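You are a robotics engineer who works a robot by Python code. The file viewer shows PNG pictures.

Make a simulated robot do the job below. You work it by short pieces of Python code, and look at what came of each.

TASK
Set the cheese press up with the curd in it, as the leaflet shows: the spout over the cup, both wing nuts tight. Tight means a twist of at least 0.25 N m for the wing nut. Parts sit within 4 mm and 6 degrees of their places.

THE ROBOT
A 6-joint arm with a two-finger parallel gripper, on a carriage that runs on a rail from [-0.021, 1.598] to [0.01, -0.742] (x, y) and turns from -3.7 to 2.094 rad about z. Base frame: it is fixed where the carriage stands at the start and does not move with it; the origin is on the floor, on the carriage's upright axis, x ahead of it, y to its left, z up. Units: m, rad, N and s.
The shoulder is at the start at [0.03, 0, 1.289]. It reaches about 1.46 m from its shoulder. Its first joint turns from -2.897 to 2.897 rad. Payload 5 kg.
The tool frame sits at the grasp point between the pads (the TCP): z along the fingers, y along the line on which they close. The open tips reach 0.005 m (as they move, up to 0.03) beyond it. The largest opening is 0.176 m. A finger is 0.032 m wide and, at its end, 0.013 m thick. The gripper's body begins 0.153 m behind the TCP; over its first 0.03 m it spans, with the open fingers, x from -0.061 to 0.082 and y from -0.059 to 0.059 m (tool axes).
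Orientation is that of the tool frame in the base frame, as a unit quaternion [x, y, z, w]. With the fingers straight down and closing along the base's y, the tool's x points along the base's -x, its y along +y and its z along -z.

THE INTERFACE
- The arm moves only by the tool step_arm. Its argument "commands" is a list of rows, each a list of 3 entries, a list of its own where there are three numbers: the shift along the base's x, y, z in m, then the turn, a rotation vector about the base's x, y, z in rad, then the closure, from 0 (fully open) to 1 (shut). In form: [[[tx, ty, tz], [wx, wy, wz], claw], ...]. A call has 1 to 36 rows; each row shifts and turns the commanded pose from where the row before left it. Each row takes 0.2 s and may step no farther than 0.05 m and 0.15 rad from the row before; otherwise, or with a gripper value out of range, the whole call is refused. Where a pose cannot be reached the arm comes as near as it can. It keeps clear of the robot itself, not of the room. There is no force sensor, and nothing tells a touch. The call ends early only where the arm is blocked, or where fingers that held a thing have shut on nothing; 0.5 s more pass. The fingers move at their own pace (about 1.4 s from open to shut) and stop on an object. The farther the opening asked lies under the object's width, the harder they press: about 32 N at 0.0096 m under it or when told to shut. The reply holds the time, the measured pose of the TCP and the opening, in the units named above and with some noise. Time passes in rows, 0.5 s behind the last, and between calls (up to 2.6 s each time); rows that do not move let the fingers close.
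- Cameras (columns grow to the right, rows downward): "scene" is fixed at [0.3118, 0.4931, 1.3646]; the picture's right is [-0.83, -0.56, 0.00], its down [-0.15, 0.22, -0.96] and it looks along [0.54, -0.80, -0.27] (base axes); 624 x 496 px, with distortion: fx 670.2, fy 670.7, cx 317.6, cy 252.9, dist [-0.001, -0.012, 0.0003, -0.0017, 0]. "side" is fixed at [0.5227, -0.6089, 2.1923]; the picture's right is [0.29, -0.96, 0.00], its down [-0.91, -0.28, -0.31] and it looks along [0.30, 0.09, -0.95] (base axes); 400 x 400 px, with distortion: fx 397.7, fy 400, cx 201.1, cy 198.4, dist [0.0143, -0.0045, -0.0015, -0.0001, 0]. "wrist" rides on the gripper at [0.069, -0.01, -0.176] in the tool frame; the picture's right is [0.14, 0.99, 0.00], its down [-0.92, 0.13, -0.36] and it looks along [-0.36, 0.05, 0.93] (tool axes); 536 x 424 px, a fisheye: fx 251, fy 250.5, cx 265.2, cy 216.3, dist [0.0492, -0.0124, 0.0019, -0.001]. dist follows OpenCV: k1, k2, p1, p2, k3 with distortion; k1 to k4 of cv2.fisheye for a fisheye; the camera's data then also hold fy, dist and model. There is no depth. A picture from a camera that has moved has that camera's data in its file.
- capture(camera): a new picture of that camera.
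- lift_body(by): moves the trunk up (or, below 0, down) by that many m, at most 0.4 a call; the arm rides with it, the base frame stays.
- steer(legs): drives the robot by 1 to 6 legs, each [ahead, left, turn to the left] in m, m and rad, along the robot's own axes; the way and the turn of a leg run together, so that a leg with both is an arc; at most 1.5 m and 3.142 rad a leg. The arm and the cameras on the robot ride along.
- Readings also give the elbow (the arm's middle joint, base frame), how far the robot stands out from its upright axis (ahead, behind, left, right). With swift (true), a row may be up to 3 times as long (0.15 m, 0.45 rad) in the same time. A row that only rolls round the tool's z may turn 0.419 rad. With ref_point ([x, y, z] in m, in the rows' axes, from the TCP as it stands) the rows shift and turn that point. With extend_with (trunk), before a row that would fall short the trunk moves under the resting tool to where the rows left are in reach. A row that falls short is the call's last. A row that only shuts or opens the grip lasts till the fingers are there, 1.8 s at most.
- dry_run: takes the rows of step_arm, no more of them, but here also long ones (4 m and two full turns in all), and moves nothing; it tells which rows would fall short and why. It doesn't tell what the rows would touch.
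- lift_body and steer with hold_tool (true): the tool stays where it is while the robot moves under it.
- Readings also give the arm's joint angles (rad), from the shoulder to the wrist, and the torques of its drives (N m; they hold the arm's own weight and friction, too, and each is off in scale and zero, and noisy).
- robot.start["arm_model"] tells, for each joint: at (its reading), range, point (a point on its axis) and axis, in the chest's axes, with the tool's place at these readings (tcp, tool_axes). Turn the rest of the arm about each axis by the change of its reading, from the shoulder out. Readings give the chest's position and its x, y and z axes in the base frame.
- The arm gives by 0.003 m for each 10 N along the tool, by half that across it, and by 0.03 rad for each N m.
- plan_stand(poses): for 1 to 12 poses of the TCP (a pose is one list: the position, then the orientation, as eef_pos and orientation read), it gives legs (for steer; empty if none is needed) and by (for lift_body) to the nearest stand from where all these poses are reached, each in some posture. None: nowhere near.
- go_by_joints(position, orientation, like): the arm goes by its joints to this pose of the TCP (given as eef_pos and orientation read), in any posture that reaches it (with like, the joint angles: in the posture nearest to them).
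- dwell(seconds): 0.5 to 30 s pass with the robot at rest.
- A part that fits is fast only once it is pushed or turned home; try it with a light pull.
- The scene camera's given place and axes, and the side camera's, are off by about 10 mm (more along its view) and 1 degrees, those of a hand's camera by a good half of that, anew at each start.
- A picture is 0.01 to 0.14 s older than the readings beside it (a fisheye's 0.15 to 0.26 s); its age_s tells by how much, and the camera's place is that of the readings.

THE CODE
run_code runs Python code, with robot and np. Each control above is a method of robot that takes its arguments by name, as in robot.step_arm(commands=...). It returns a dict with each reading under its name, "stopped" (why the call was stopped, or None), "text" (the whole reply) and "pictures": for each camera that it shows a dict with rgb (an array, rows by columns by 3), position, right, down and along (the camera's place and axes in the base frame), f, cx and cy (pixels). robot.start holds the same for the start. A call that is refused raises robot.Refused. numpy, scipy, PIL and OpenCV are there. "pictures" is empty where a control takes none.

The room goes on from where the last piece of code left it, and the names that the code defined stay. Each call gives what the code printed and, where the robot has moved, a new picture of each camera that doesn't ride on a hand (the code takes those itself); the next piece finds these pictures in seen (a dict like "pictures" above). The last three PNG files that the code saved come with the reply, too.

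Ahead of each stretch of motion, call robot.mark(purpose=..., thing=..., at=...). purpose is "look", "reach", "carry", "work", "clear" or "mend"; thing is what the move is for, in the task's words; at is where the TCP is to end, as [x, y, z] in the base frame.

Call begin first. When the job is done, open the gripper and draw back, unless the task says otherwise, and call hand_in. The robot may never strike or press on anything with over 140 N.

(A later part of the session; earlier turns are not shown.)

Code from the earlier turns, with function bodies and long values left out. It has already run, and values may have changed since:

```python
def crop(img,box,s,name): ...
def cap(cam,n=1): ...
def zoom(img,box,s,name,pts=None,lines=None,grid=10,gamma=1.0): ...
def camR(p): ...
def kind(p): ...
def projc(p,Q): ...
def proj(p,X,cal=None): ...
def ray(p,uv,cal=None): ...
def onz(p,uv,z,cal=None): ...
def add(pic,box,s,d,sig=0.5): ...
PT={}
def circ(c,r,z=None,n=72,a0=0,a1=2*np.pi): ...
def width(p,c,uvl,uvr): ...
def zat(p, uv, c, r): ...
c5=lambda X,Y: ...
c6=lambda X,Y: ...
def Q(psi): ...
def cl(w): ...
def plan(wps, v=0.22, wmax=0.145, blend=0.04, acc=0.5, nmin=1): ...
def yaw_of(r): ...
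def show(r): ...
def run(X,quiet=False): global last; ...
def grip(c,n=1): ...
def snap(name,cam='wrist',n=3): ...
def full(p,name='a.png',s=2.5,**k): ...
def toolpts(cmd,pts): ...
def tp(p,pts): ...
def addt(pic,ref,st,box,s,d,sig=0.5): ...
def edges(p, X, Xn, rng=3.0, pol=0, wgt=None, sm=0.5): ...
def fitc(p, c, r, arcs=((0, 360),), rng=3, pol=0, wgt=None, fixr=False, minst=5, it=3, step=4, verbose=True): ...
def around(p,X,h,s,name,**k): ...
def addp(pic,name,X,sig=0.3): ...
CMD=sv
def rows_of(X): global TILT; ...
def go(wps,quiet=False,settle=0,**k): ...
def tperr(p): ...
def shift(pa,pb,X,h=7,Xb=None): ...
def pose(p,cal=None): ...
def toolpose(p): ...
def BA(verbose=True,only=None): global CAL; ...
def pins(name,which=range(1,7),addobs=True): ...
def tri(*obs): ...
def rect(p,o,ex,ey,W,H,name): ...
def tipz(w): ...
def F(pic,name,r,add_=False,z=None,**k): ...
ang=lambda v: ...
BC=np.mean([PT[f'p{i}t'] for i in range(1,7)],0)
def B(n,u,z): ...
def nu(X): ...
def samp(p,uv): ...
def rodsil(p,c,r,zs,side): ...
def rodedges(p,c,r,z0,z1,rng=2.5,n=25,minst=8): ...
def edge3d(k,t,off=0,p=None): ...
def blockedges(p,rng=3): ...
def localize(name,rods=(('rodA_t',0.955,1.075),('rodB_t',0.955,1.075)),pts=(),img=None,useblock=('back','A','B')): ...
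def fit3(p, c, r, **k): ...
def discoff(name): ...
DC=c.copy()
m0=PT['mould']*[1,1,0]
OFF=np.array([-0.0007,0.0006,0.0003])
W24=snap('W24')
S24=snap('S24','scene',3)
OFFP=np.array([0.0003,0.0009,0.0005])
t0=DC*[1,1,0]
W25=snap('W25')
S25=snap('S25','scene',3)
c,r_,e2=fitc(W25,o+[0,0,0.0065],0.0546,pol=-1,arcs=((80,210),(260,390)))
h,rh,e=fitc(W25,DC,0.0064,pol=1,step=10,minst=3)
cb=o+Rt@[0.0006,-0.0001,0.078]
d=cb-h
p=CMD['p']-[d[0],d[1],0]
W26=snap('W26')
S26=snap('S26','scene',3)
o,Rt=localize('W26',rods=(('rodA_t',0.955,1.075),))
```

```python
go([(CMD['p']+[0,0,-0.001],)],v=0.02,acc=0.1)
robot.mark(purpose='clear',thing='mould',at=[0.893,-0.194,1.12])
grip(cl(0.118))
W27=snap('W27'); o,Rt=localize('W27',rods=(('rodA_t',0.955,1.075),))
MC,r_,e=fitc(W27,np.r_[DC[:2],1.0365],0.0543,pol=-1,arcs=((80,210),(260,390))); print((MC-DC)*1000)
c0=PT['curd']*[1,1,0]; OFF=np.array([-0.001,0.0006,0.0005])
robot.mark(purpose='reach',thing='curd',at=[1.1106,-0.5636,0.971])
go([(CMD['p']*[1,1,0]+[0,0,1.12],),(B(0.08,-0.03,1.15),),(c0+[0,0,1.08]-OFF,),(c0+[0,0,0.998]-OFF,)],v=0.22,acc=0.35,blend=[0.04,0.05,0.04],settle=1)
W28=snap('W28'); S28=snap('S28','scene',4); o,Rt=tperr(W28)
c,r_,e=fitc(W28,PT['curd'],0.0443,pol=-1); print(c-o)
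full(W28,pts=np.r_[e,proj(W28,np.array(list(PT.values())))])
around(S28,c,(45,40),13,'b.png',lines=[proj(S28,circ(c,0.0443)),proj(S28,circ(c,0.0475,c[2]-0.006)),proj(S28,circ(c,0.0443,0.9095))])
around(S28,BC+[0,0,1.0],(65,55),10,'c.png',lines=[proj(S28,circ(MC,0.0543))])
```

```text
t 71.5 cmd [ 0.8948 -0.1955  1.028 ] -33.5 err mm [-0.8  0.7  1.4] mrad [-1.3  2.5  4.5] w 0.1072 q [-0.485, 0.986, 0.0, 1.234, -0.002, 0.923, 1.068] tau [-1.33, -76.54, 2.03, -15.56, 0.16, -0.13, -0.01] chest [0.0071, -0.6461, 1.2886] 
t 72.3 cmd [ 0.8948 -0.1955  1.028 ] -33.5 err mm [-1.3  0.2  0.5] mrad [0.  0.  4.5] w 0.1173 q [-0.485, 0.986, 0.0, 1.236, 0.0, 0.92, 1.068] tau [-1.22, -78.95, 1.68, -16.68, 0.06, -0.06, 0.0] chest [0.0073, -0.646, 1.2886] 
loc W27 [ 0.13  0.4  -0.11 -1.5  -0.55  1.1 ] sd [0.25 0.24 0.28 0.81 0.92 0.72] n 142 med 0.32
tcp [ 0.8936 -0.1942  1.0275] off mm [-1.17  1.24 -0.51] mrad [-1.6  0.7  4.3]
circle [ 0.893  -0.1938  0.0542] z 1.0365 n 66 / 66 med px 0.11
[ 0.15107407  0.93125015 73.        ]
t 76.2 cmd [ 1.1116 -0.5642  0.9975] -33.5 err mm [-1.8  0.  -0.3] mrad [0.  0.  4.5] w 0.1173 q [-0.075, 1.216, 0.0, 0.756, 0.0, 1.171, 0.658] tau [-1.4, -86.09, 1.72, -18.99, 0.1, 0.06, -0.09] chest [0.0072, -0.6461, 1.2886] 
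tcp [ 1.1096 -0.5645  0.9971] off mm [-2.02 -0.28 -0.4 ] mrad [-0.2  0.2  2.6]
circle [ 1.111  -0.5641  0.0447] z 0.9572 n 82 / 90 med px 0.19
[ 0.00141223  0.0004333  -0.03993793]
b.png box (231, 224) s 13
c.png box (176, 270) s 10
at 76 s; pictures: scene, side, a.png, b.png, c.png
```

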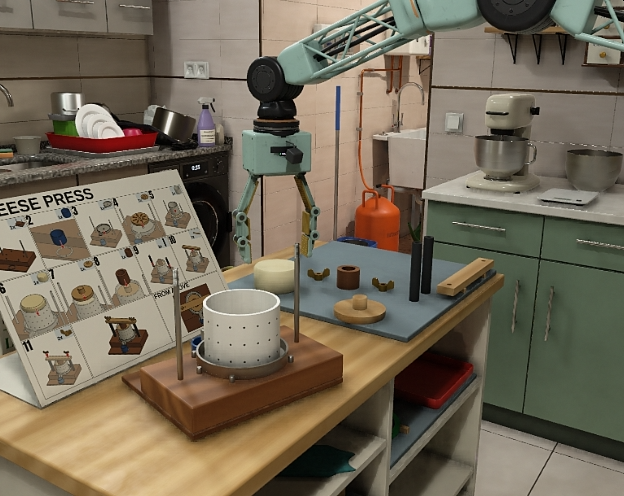

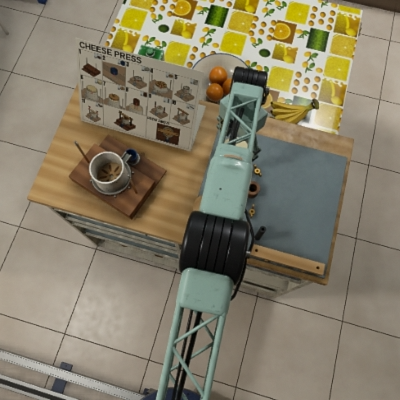

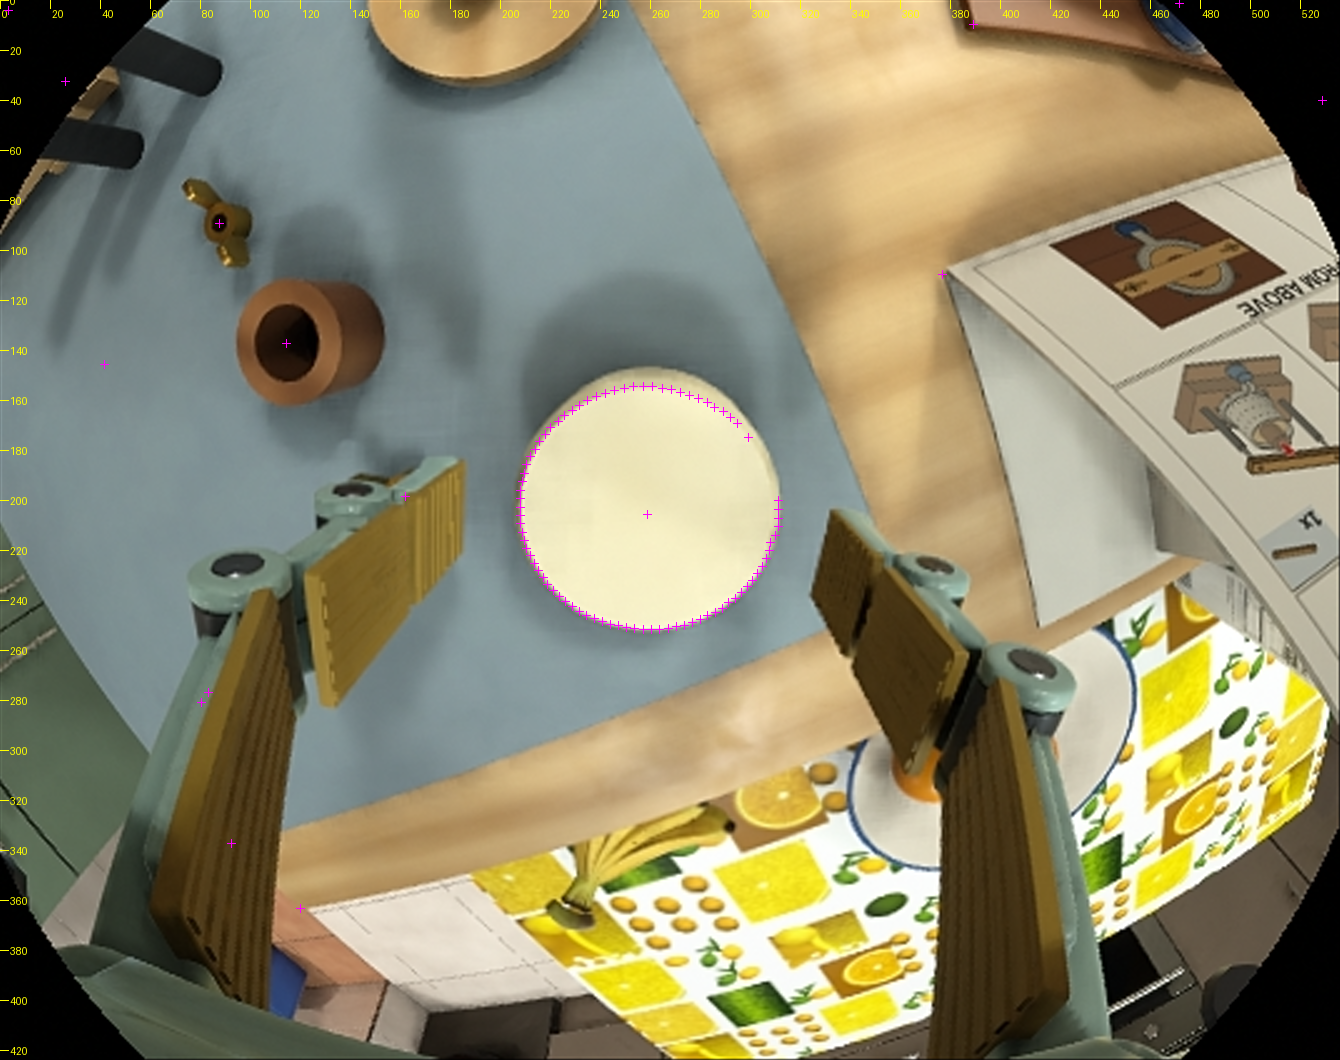

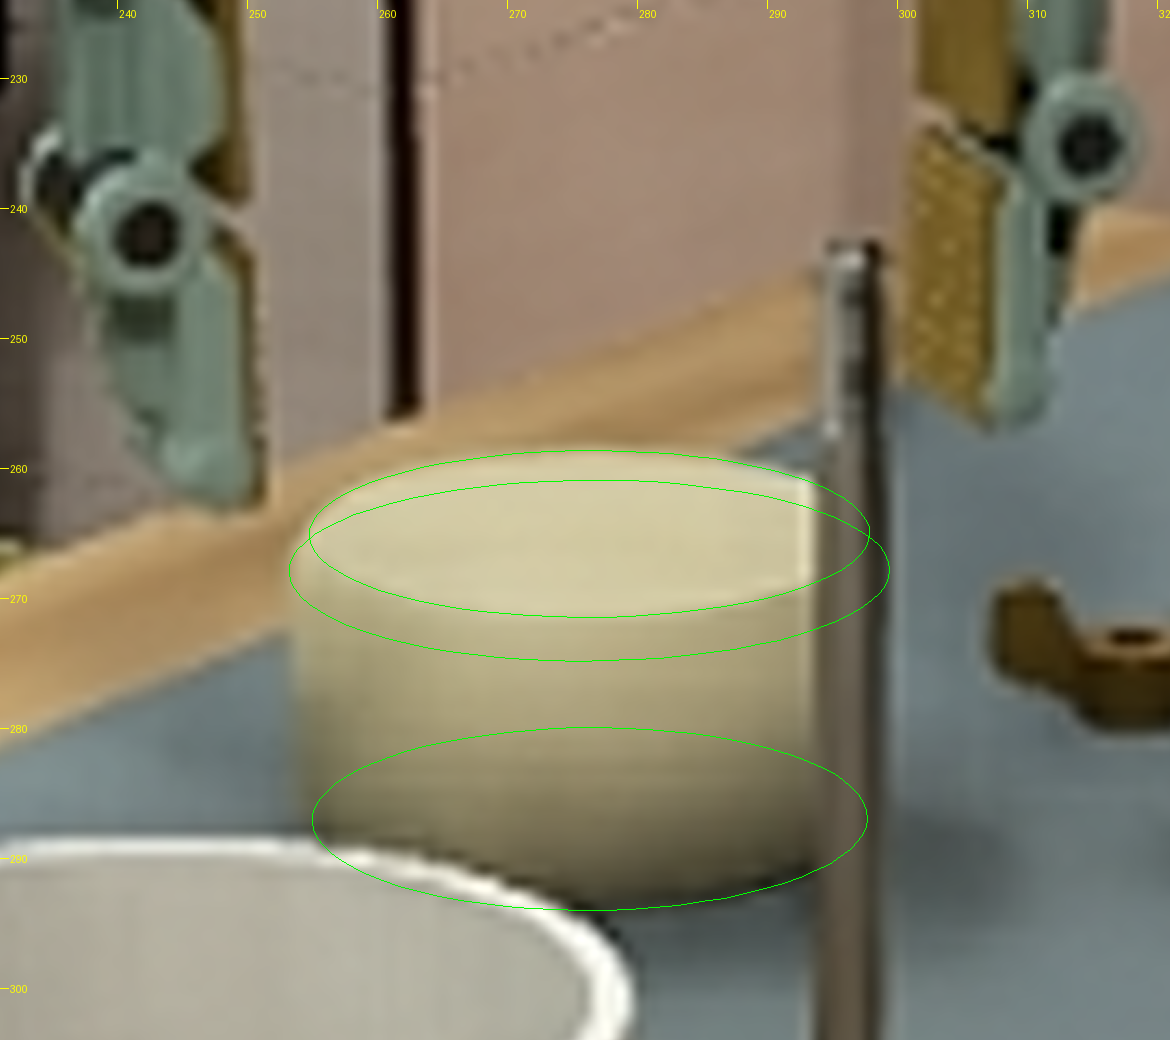

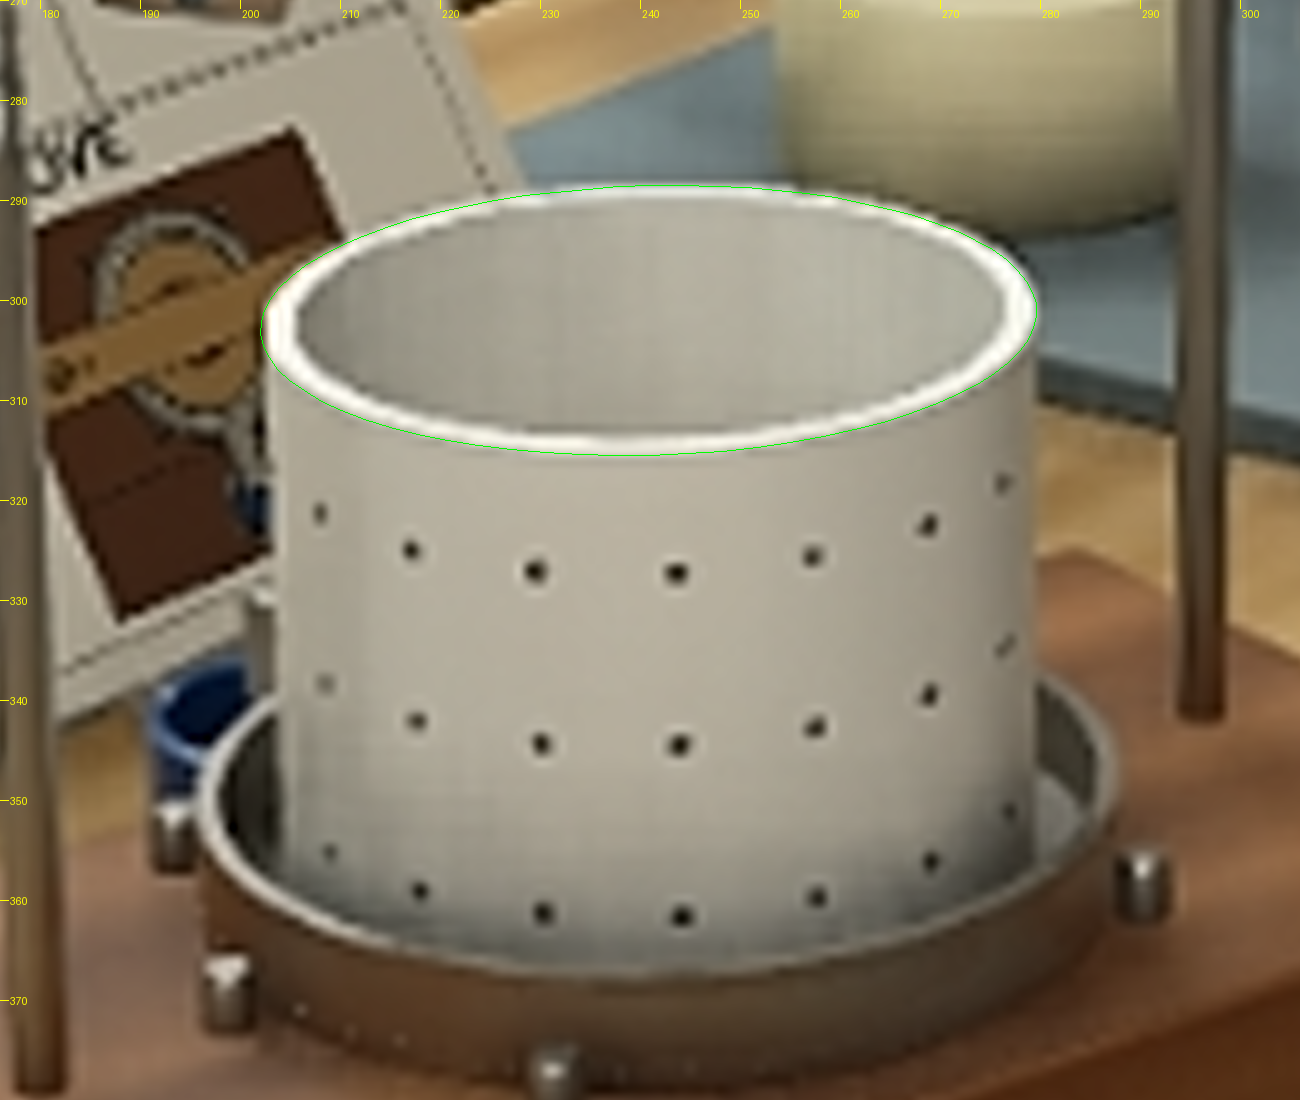

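```python
go([(CMD['p']+[0.0011,0.0004,-0.030],None,cl(0.108))],v=0.1,acc=0.3)
grip(1.0)
W29=snap('W29'); o,Rt=tperr(W29); c,r_,e=fitc(W29,o-[0,0,0.0103],0.0445,pol=-1,arcs=((80,215),(260,395))); print(Rt.T@(c-o))
robot.mark(purpose='carry',thing='curd',at=[0.893,-0.1938,1.065])
OFFP=np.array([-0.0005,0.0009,0.0]); t0=MC*[1,1,0]
go([(CMD['p']*[1,1,0]+[0,0,1.02],),((1.04,-0.45,1.06),),(B(0.12,-0.01,1.115),),(t0+[0,0,1.115]-OFFP,),(t0+[0,0,1.101]-OFFP,)],v=0.15,acc=0.2,blend=[0.025,0.06,0.05,0.01],settle=2)
W30=snap('W30'); S30=snap('S30','scene',3)
o,Rt=localize('W30',rods=(('rodA_t',0.955,1.075),))
c,r_,e=fitc(W30,o-[0,0,0.0103],0.0445,pol=-1,arcs=((80,215),(260,395))); print(Rt.T@(c-o),(c-MC)*1000)
around(W30,c,95,6,'a.png',pts=e,lines=[proj(W30,circ(MC,0.05))])
around(S30,BC+[0,0,1.04],(65,55),10,'b.png',lines=[proj(S30,circ(c,0.0445)),proj(S30,circ(c,0.0445,c[2]-0.0477))])
```

```text
t 77.3 cmd [ 1.1127 -0.5638  0.9675] -33.5 err mm [-1.5 -0.1 -0.1] mrad [-1.3  2.5  2.5] w 0.1096 q [-0.077, 1.246, 0.0, 0.75, 0.0, 1.147, 0.658] tau [-1.47, -86.52, 1.38, -18.43, 0.02, 0.06, -0.03] chest [0.0072, -0.6461, 1.2886] 
t 78.4 cmd [ 1.1127 -0.5638  0.9675] -33.5 err mm [-1.5 -0.1 -0.3] mrad [-1.9  0.6  2.5] w 0.0933 q [-0.077, 1.246, 0.0, 0.752, 0.0, 1.145, 0.658] tau [-1.75, -87.16, 1.43, -18.44, 0.05, 0.19, 0.0] chest [0.0073, -0.6461, 1.2886] 
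tcp [ 1.1115 -0.5631  0.9681] off mm [-1.26  0.7   0.6 ] mrad [-0.1  0.   3.7]
circle [ 1.1119 -0.5633  0.0446] z 0.9578 n 68 / 68 med px 0.1
[-0.00047458  0.0001005   0.01030002]
t 83.3 cmd [ 0.8935 -0.1947  1.101 ] -33.5 err mm [-1.9  0.3 -0.1] mrad [-1.3  2.5  2.5] w 0.0933 q [-0.487, 0.922, 0.0, 1.211, 0.0, 1.011, 1.068] tau [-1.14, -80.24, 1.35, -18.71, 0.11, -0.08, -0.06] chest [0.0074, -0.646, 1.2886] 
loc W30 [-0.04  0.39 -0.32 -1.36 -0.53  1.05] sd [0.31 0.31 0.38 0.86 0.91 0.81] n 147 med 0.35
tcp [ 0.8917 -0.194   1.0999] off mm [-1.82  0.71 -1.09] mrad [-0.1  1.2  5.1]
circle [ 0.8921 -0.1941  0.0446] z 1.0896 n 68 / 68 med px 0.11
[-0.00042473  0.00013407  0.01029952] [-0.90581187 -0.30984576 53.11245793]
a.png box (161, 123) s 6
b.png box (175, 243) s 10
at 83 s; pictures: scene, side, a.png, b.png
```

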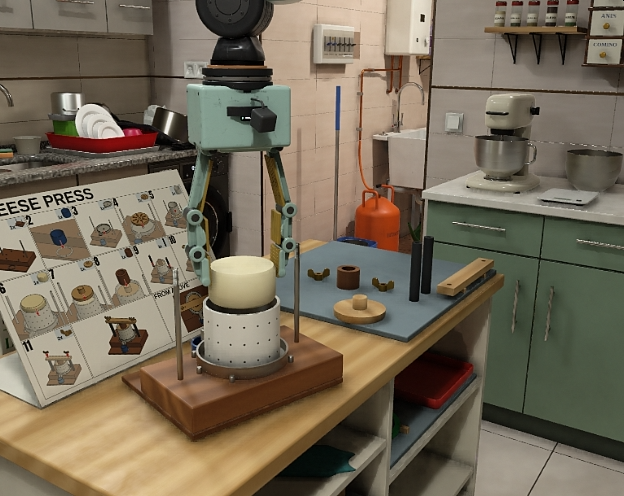

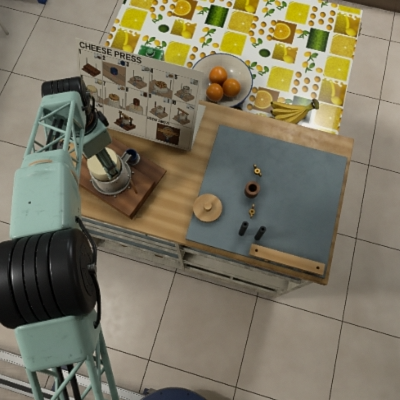

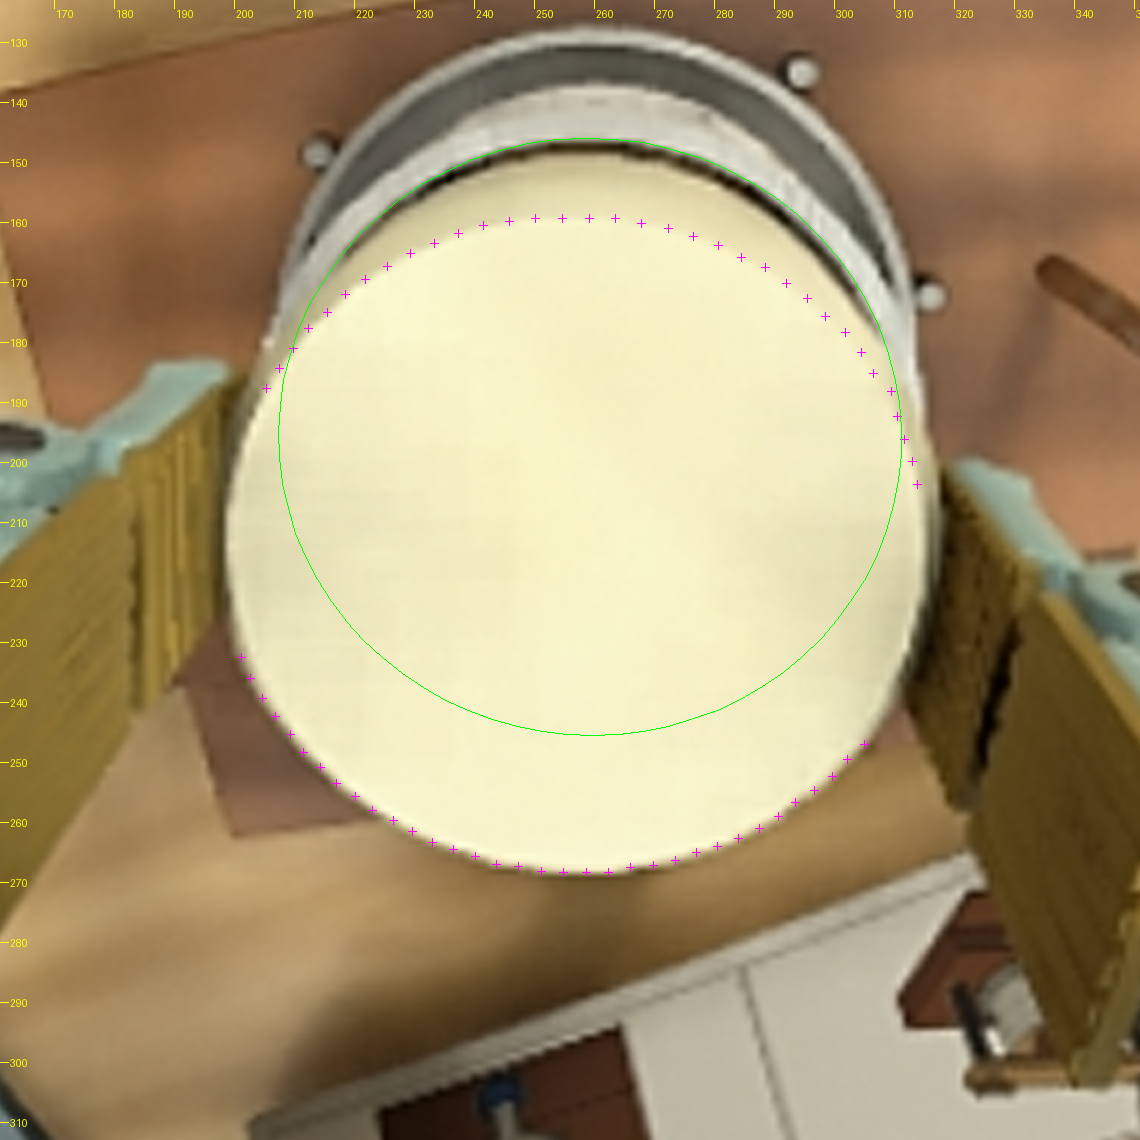

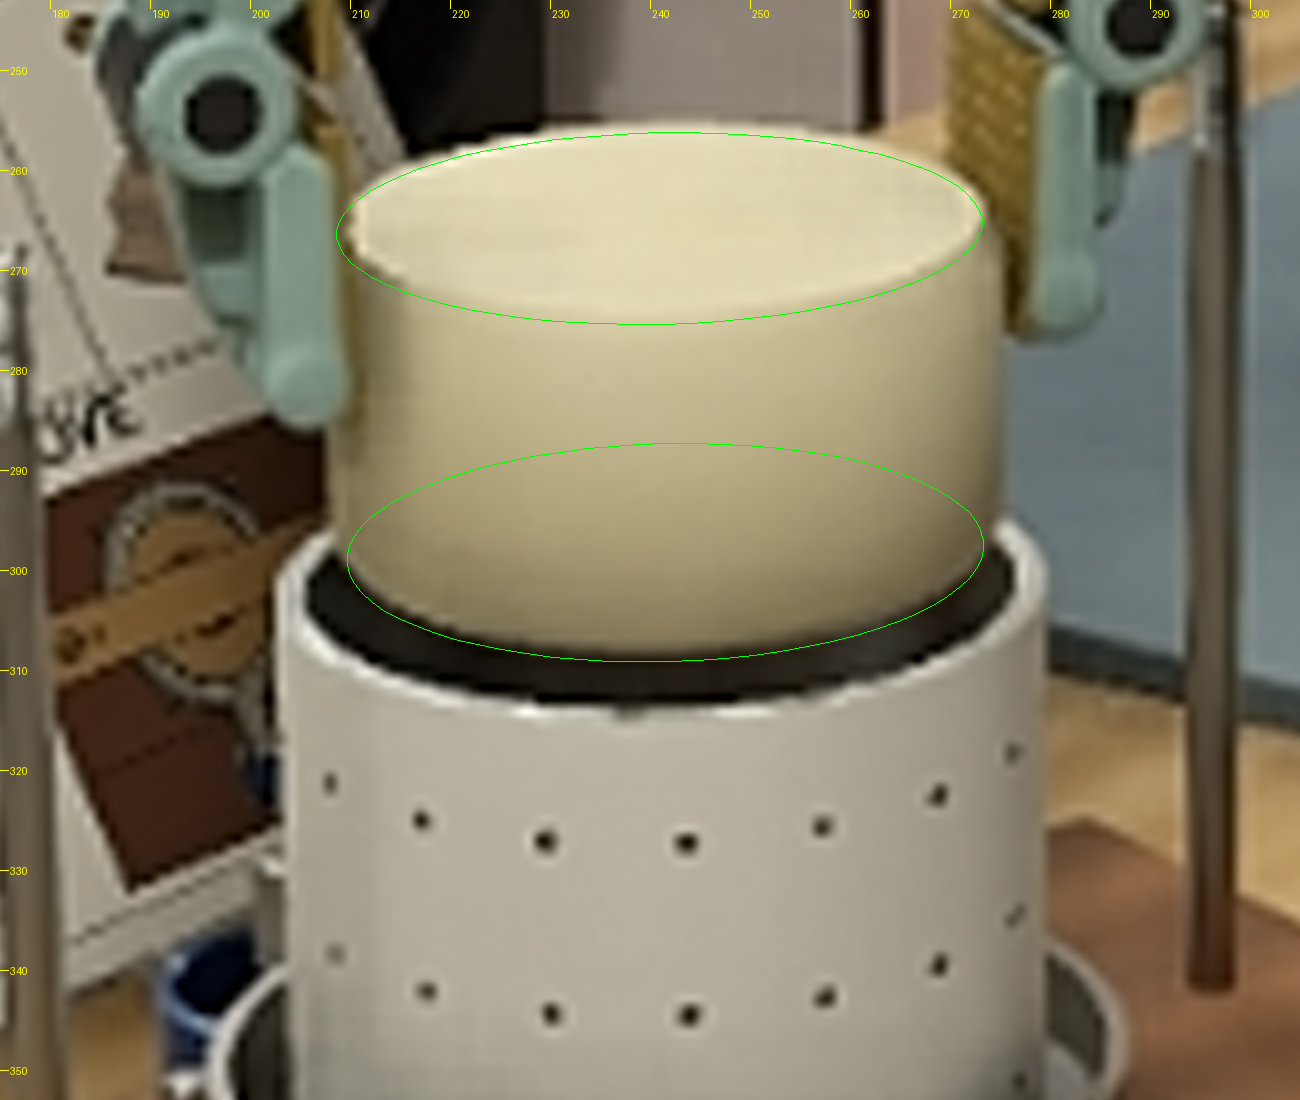

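```python
p=CMD['p']+[0.0012,0.0001,0]
go([(p+[0,0,-0.003],),(np.r_[p[:2],1.0662],)],v=0.05,acc=0.1,blend=0.001)
robot.mark(purpose='clear',thing='curd',at=[0.893,-0.194,1.16])
grip(cl(0.103))
W31=snap('W31'); S31=snap('S31','scene',3)
around(S31,BC+[0,0,1.02],(65,55),10,'b.png',lines=[proj(S31,circ(MC,0.0445,1.0112)),proj(S31,circ(MC,0.0543))])
o,Rt=localize('W31',rods=(('rodA_t',0.955,1.075),))
c,r_,e=fitc(W31,np.r_[MC[:2],1.0112],0.0445,pol=-1,rng=4); print((c-MC)*1000)
MC,r_,e2=fitc(W31,MC,0.0543,pol=-1,arcs=((80,210),(260,390))); print((MC-DC)*1000)
around(W31,c,95,6,'a.png',pts=np.r_[e,e2])
```

```text
t 85.0 cmd [ 0.8947 -0.1946  1.0662] -33.5 err mm [-1.5  0.7  0.1] mrad [0.  0.  2.5] w 0.0933 q [-0.485, 0.951, 0.0, 1.222, 0.0, 0.969, 1.068] tau [-1.31, -80.7, 1.64, -19.1, -0.06, 0.15, -0.01] chest [0.0074, -0.646, 1.2886] 
t 85.8 cmd [ 0.8947 -0.1946  1.0662] -33.5 err mm [-1.5  0.7  0.2] mrad [0.  0.  2.5] w 0.1028 q [-0.485, 0.953, 0.0, 1.222, 0.0, 0.969, 1.068] tau [-1.16, -77.65, 2.39, -16.86, 0.06, 0.09, 0.01] chest [0.0073, -0.646, 1.2886] 
b.png box (176, 257) s 10
loc W31 [ 0.35  0.81 -0.02 -0.78 -0.6   1.03] sd [0.28 0.27 0.32 0.83 0.92 0.76] n 144 med 0.24
tcp [ 0.8937 -0.1935  1.0664] off mm [-1.01  1.03  0.15] mrad [-2.  -0.2  4.1]
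circle [ 0.8934 -0.1938  0.0441] z 1.0112 n 90 / 90 med px 0.1
[  0.43376276   0.00341665 -25.3       ]
circle [ 0.893  -0.1938  0.0543] z 1.0365 n 65 / 66 med px 0.09
[ 0.13697957  0.92236884 73.        ]
a.png box (162, 104) s 6
at 86 s; pictures: scene, side, b.png, a.png
```

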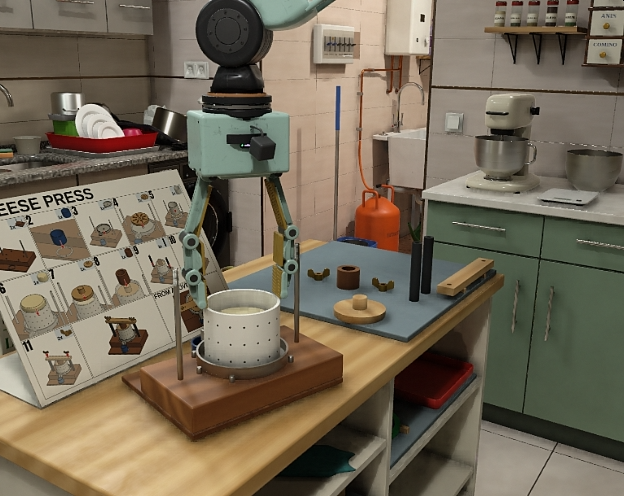

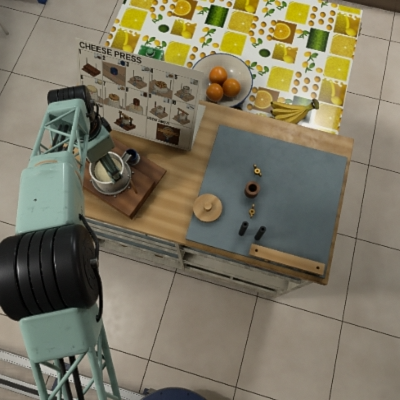

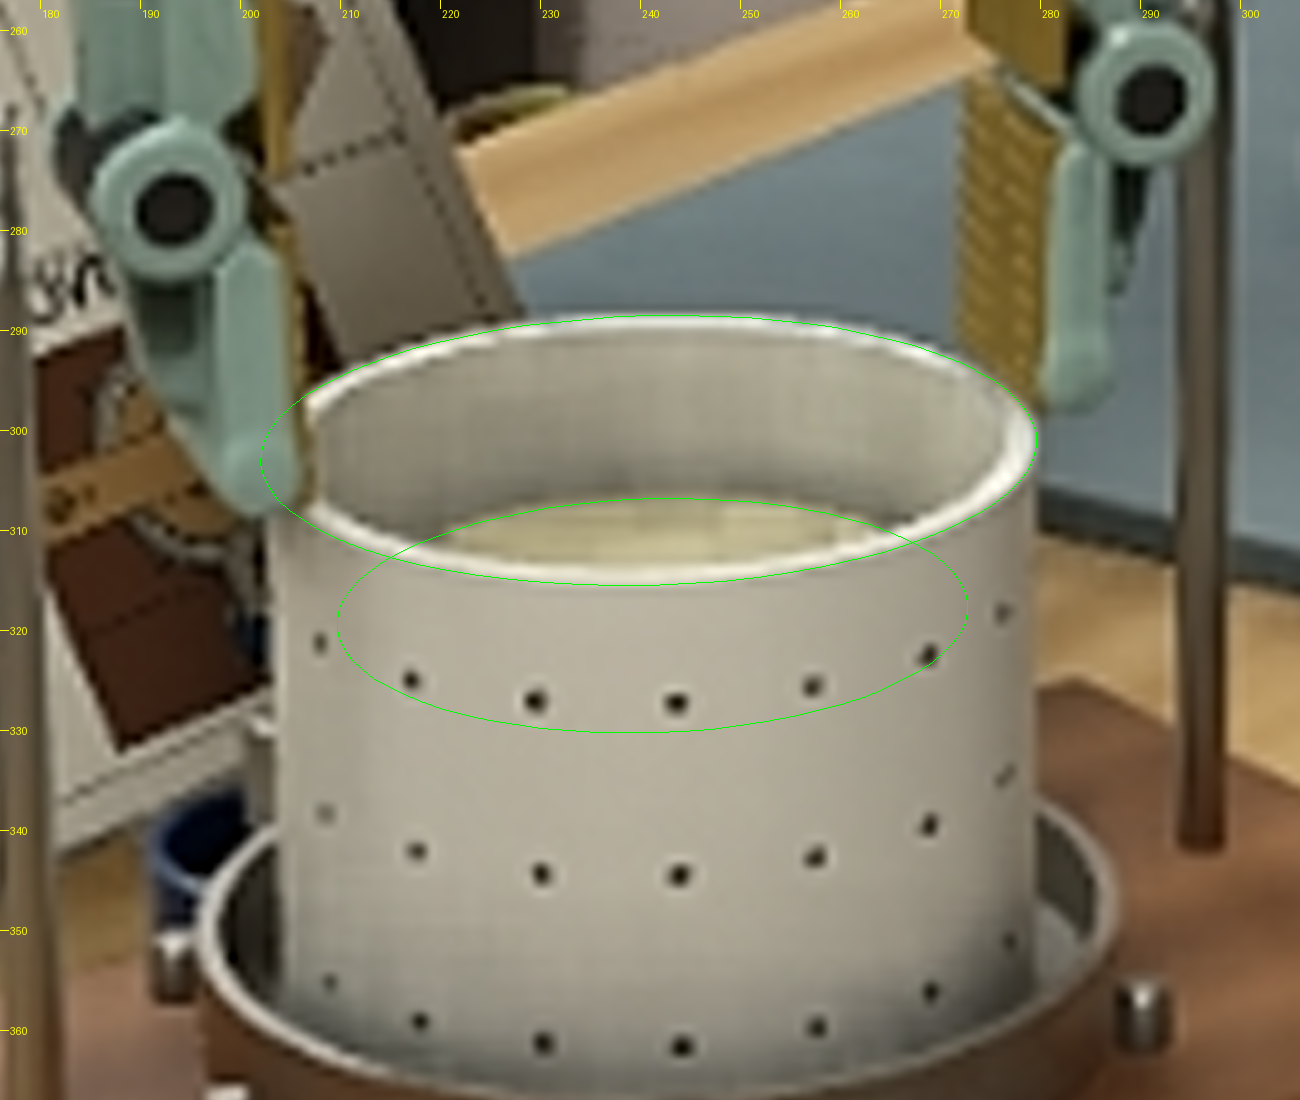

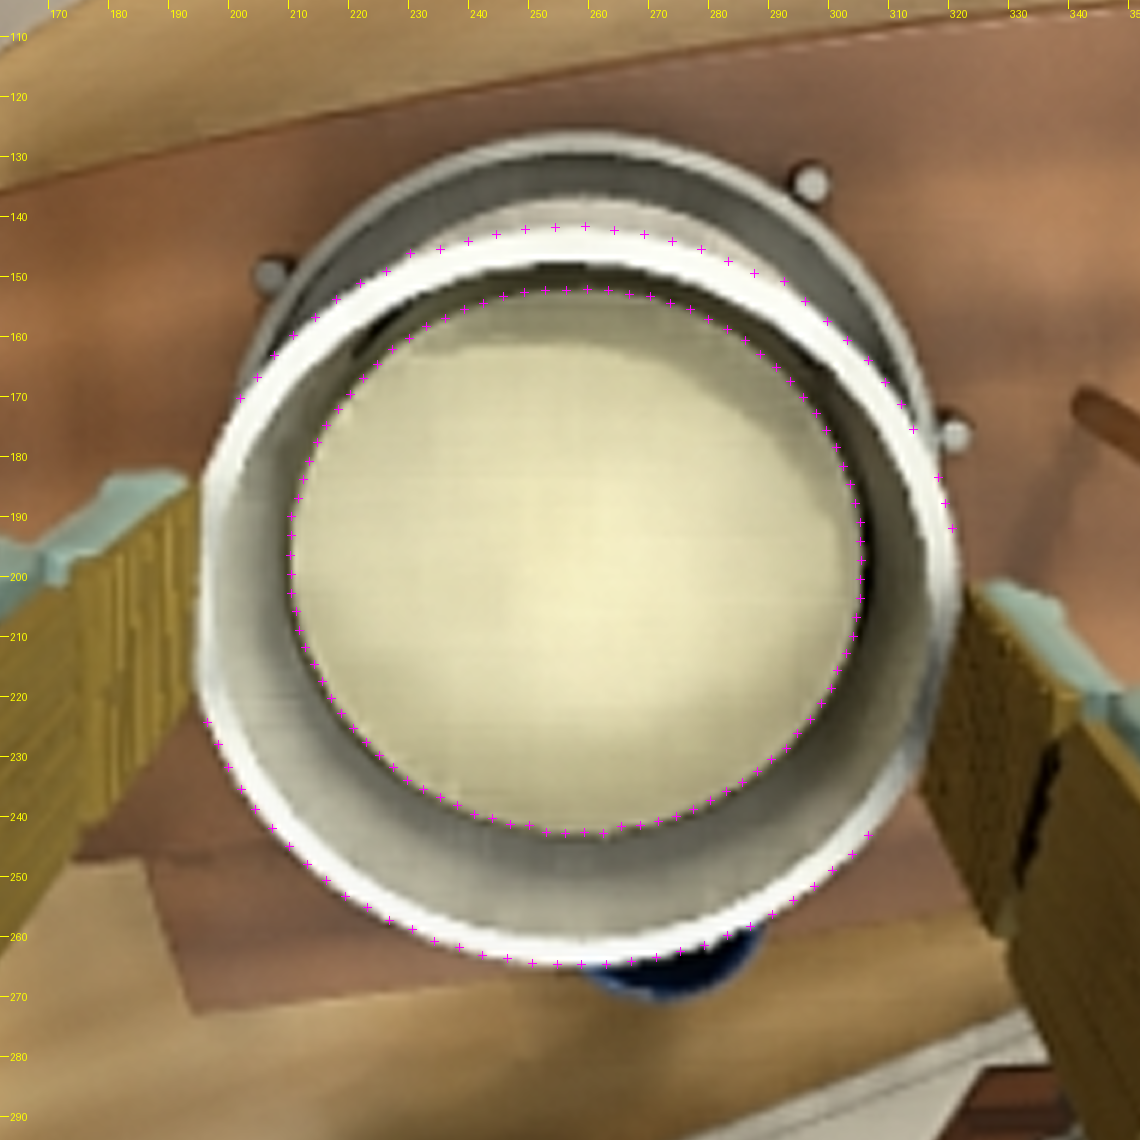

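```python
k0=PT['knob']*[1,1,0]; OFF=np.array([-0.0006,0.0002,0.0003])
robot.mark(purpose='reach',thing='follower',at=[0.8922,-0.5299,0.955])
go([(CMD['p']*[1,1,0]+[0,0,1.165],),((0.893,-0.38,1.165),None,cl(0.07)),(k0+[0,0,1.07]-OFF,None,cl(0.046)),(k0+[0,0,0.955]-OFF,)],v=0.22,acc=0.3,blend=[0.025,0.05,0.04])
W32=snap('W32'); o,Rt=tperr(W32)
c,r_,e=fitc(W32,np.r_[k0[:2],0.9215],0.0487,wgt=(-1,0,1),arcs=((90,205),(280,375))); print(c-o,Rt.T@(c-o))
full(W32,pts=np.r_[e,proj(W32,np.array(list(PT.values())))])
```

```text
t 89.6 cmd [ 0.8928 -0.5297  0.9547] -33.5 err mm [0.4 1.1 1.2] mrad [-1.2 -3.8  2.5] w 0.0459 q [-0.136, 0.93, 0.0, 1.576, 0.002, 0.632, 0.719] tau [-1.81, -70.91, 1.28, -12.51, 0.03, -0.13, -0.04] chest [0.0071, -0.6461, 1.2886] 
tcp [ 0.8936 -0.5283  0.9561] off mm [0.81 1.41 1.41] mrad [ 0.2 -1.9  1.5]
circle [ 0.8934 -0.5298  0.0495] z 0.9215 n 44 / 53 med px 0.19
[-0.0001939  -0.00146259 -0.03461292] [-0.00059332 -0.00137068  0.03461214]
at 90 s; pictures: scene, side, a.png
```

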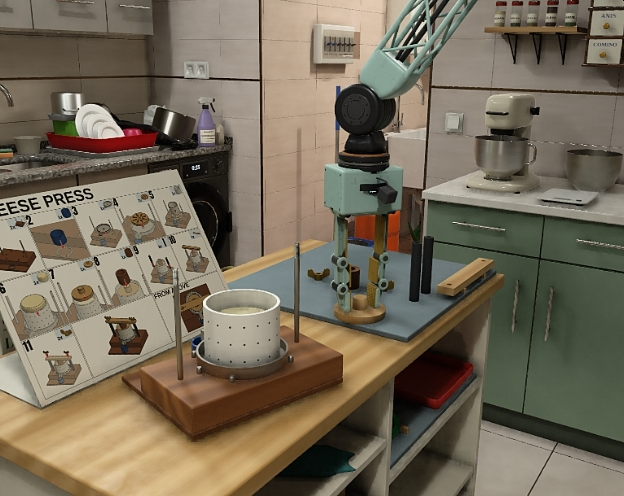

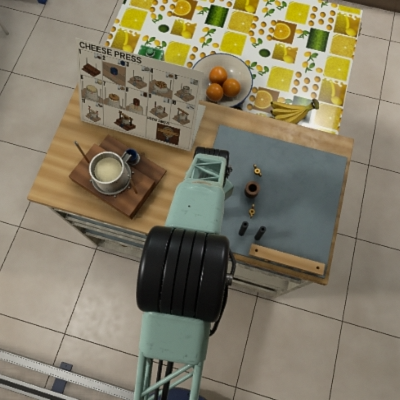

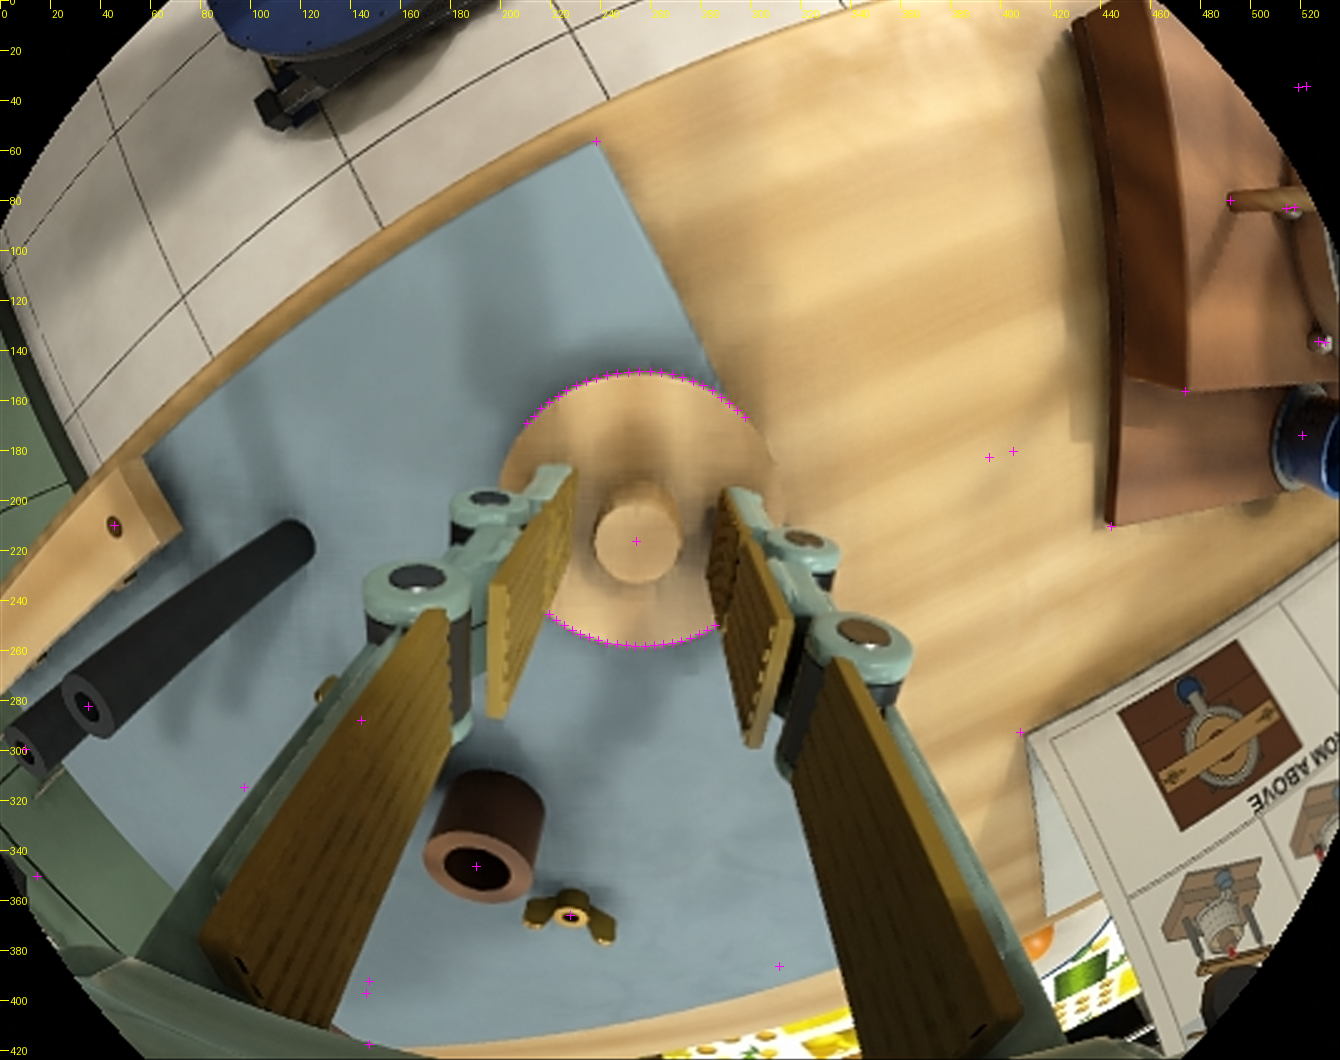

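```python
x=np.r_[CMD['p'],CMD['psi'],CMD['c']]; run(np.array([x,x+[-0.0006,-0.001,-0.0005,0,1-x[4]]]))
W33=snap('W33'); S33=snap('S33','scene',3); o,Rt=tperr(W33)
c,r_,e=fitc(W33,o-[0,0,0.0335],0.049,wgt=(-1,0,1),arcs=((90,215),(280,375))); fin=Rt.T@(c-o); print(fin)
robot.mark(purpose='carry',thing='follower',at=[0.893,-0.1938,1.057])
OFFP=np.array([-0.0009,0.001,0.0]); t0=MC*[1,1,0]-Q(CMD['psi']).apply(fin*[1,1,0])
go([(CMD['p']*[1,1,0]+[0,0,1.06],),((0.893,-0.41,1.18),),(t0+[0,0,1.18]-OFFP,),(t0+[0,0,1.089]-OFFP,)],v=0.17,acc=0.25,blend=[0.04,0.05,0.025],settle=2)
W34=snap('W34'); S34=snap('S34','scene',3)
o,Rt=localize('W34',rods=(('rodA_t',0.955,1.075),))
c,r_,e=fitc(W34,o+Rt@fin,0.049,wgt=(-1,0,1),arcs=((85,215),(280,375))); print(Rt.T@(c-o),(c-MC)*1000)
around(W34,c,80,7,'a.png',pts=e,lines=[proj(W34,circ(MC,0.05))])
around(S34,BC+[0,0,1.04],(65,45),11,'b.png',lines=[proj(S34,circ(c,r_)),proj(S34,circ(c,r_,c[2]-0.012)),proj(S34,circ(c,0.0133,c[2]+0.024))])
```

```text
t 90.5 cmd [ 0.8922 -0.5307  0.9542] -33.5 err mm [0.5 0.2 1.3] mrad [-2.5 -1.3  2.5] w 0.0277 q [-0.134, 0.93, 0.0, 1.578, 0.0, 0.632, 0.721] tau [-1.02, -70.2, 1.85, -11.83, -0.25, 0.15, 0.0] chest [0.0071, -0.6461, 1.2886] 
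tcp [ 0.8921 -0.53    0.956 ] off mm [-0.14  0.7   1.77] mrad [-0.8  0.9 -0.5]
circle [ 0.892  -0.531   0.0492] z 0.9225 n 44 / 56 med px 0.1
[-0.00049879 -0.00079428  0.03350078]
t 95.3 cmd [ 0.8939 -0.1938  1.089 ] -33.5 err mm [-1.6  0.9  0.3] mrad [-2.5 -1.3  2.5] w 0.0277 q [-0.487, 0.932, 0.0, 1.211, -0.002, 0.997, 1.073] tau [-1.52, -78.12, 1.64, -17.85, -0.1, -0.09, -0.02] chest [0.0072, -0.6461, 1.2886] 
loc W34 [-0.24  0.9  -0.4  -1.1  -0.46  0.99] sd [0.3  0.3  0.32 0.84 0.91 0.79] n 152 med 0.32
tcp [ 0.8932 -0.1924  1.0889] off mm [-0.69  1.45 -0.12] mrad [-1.1 -0.6  2.4]
circle [ 0.894  -0.193   0.0492] z 1.0554 n 42 / 57 med px 0.18
[-0.00093895 -0.00008871  0.03350087] [ 0.98886415  0.75524897 18.87718205]
a.png box (177, 128) s 7
b.png box (175, 253) s 11
at 95 s; pictures: scene, side, a.png, b.png
```

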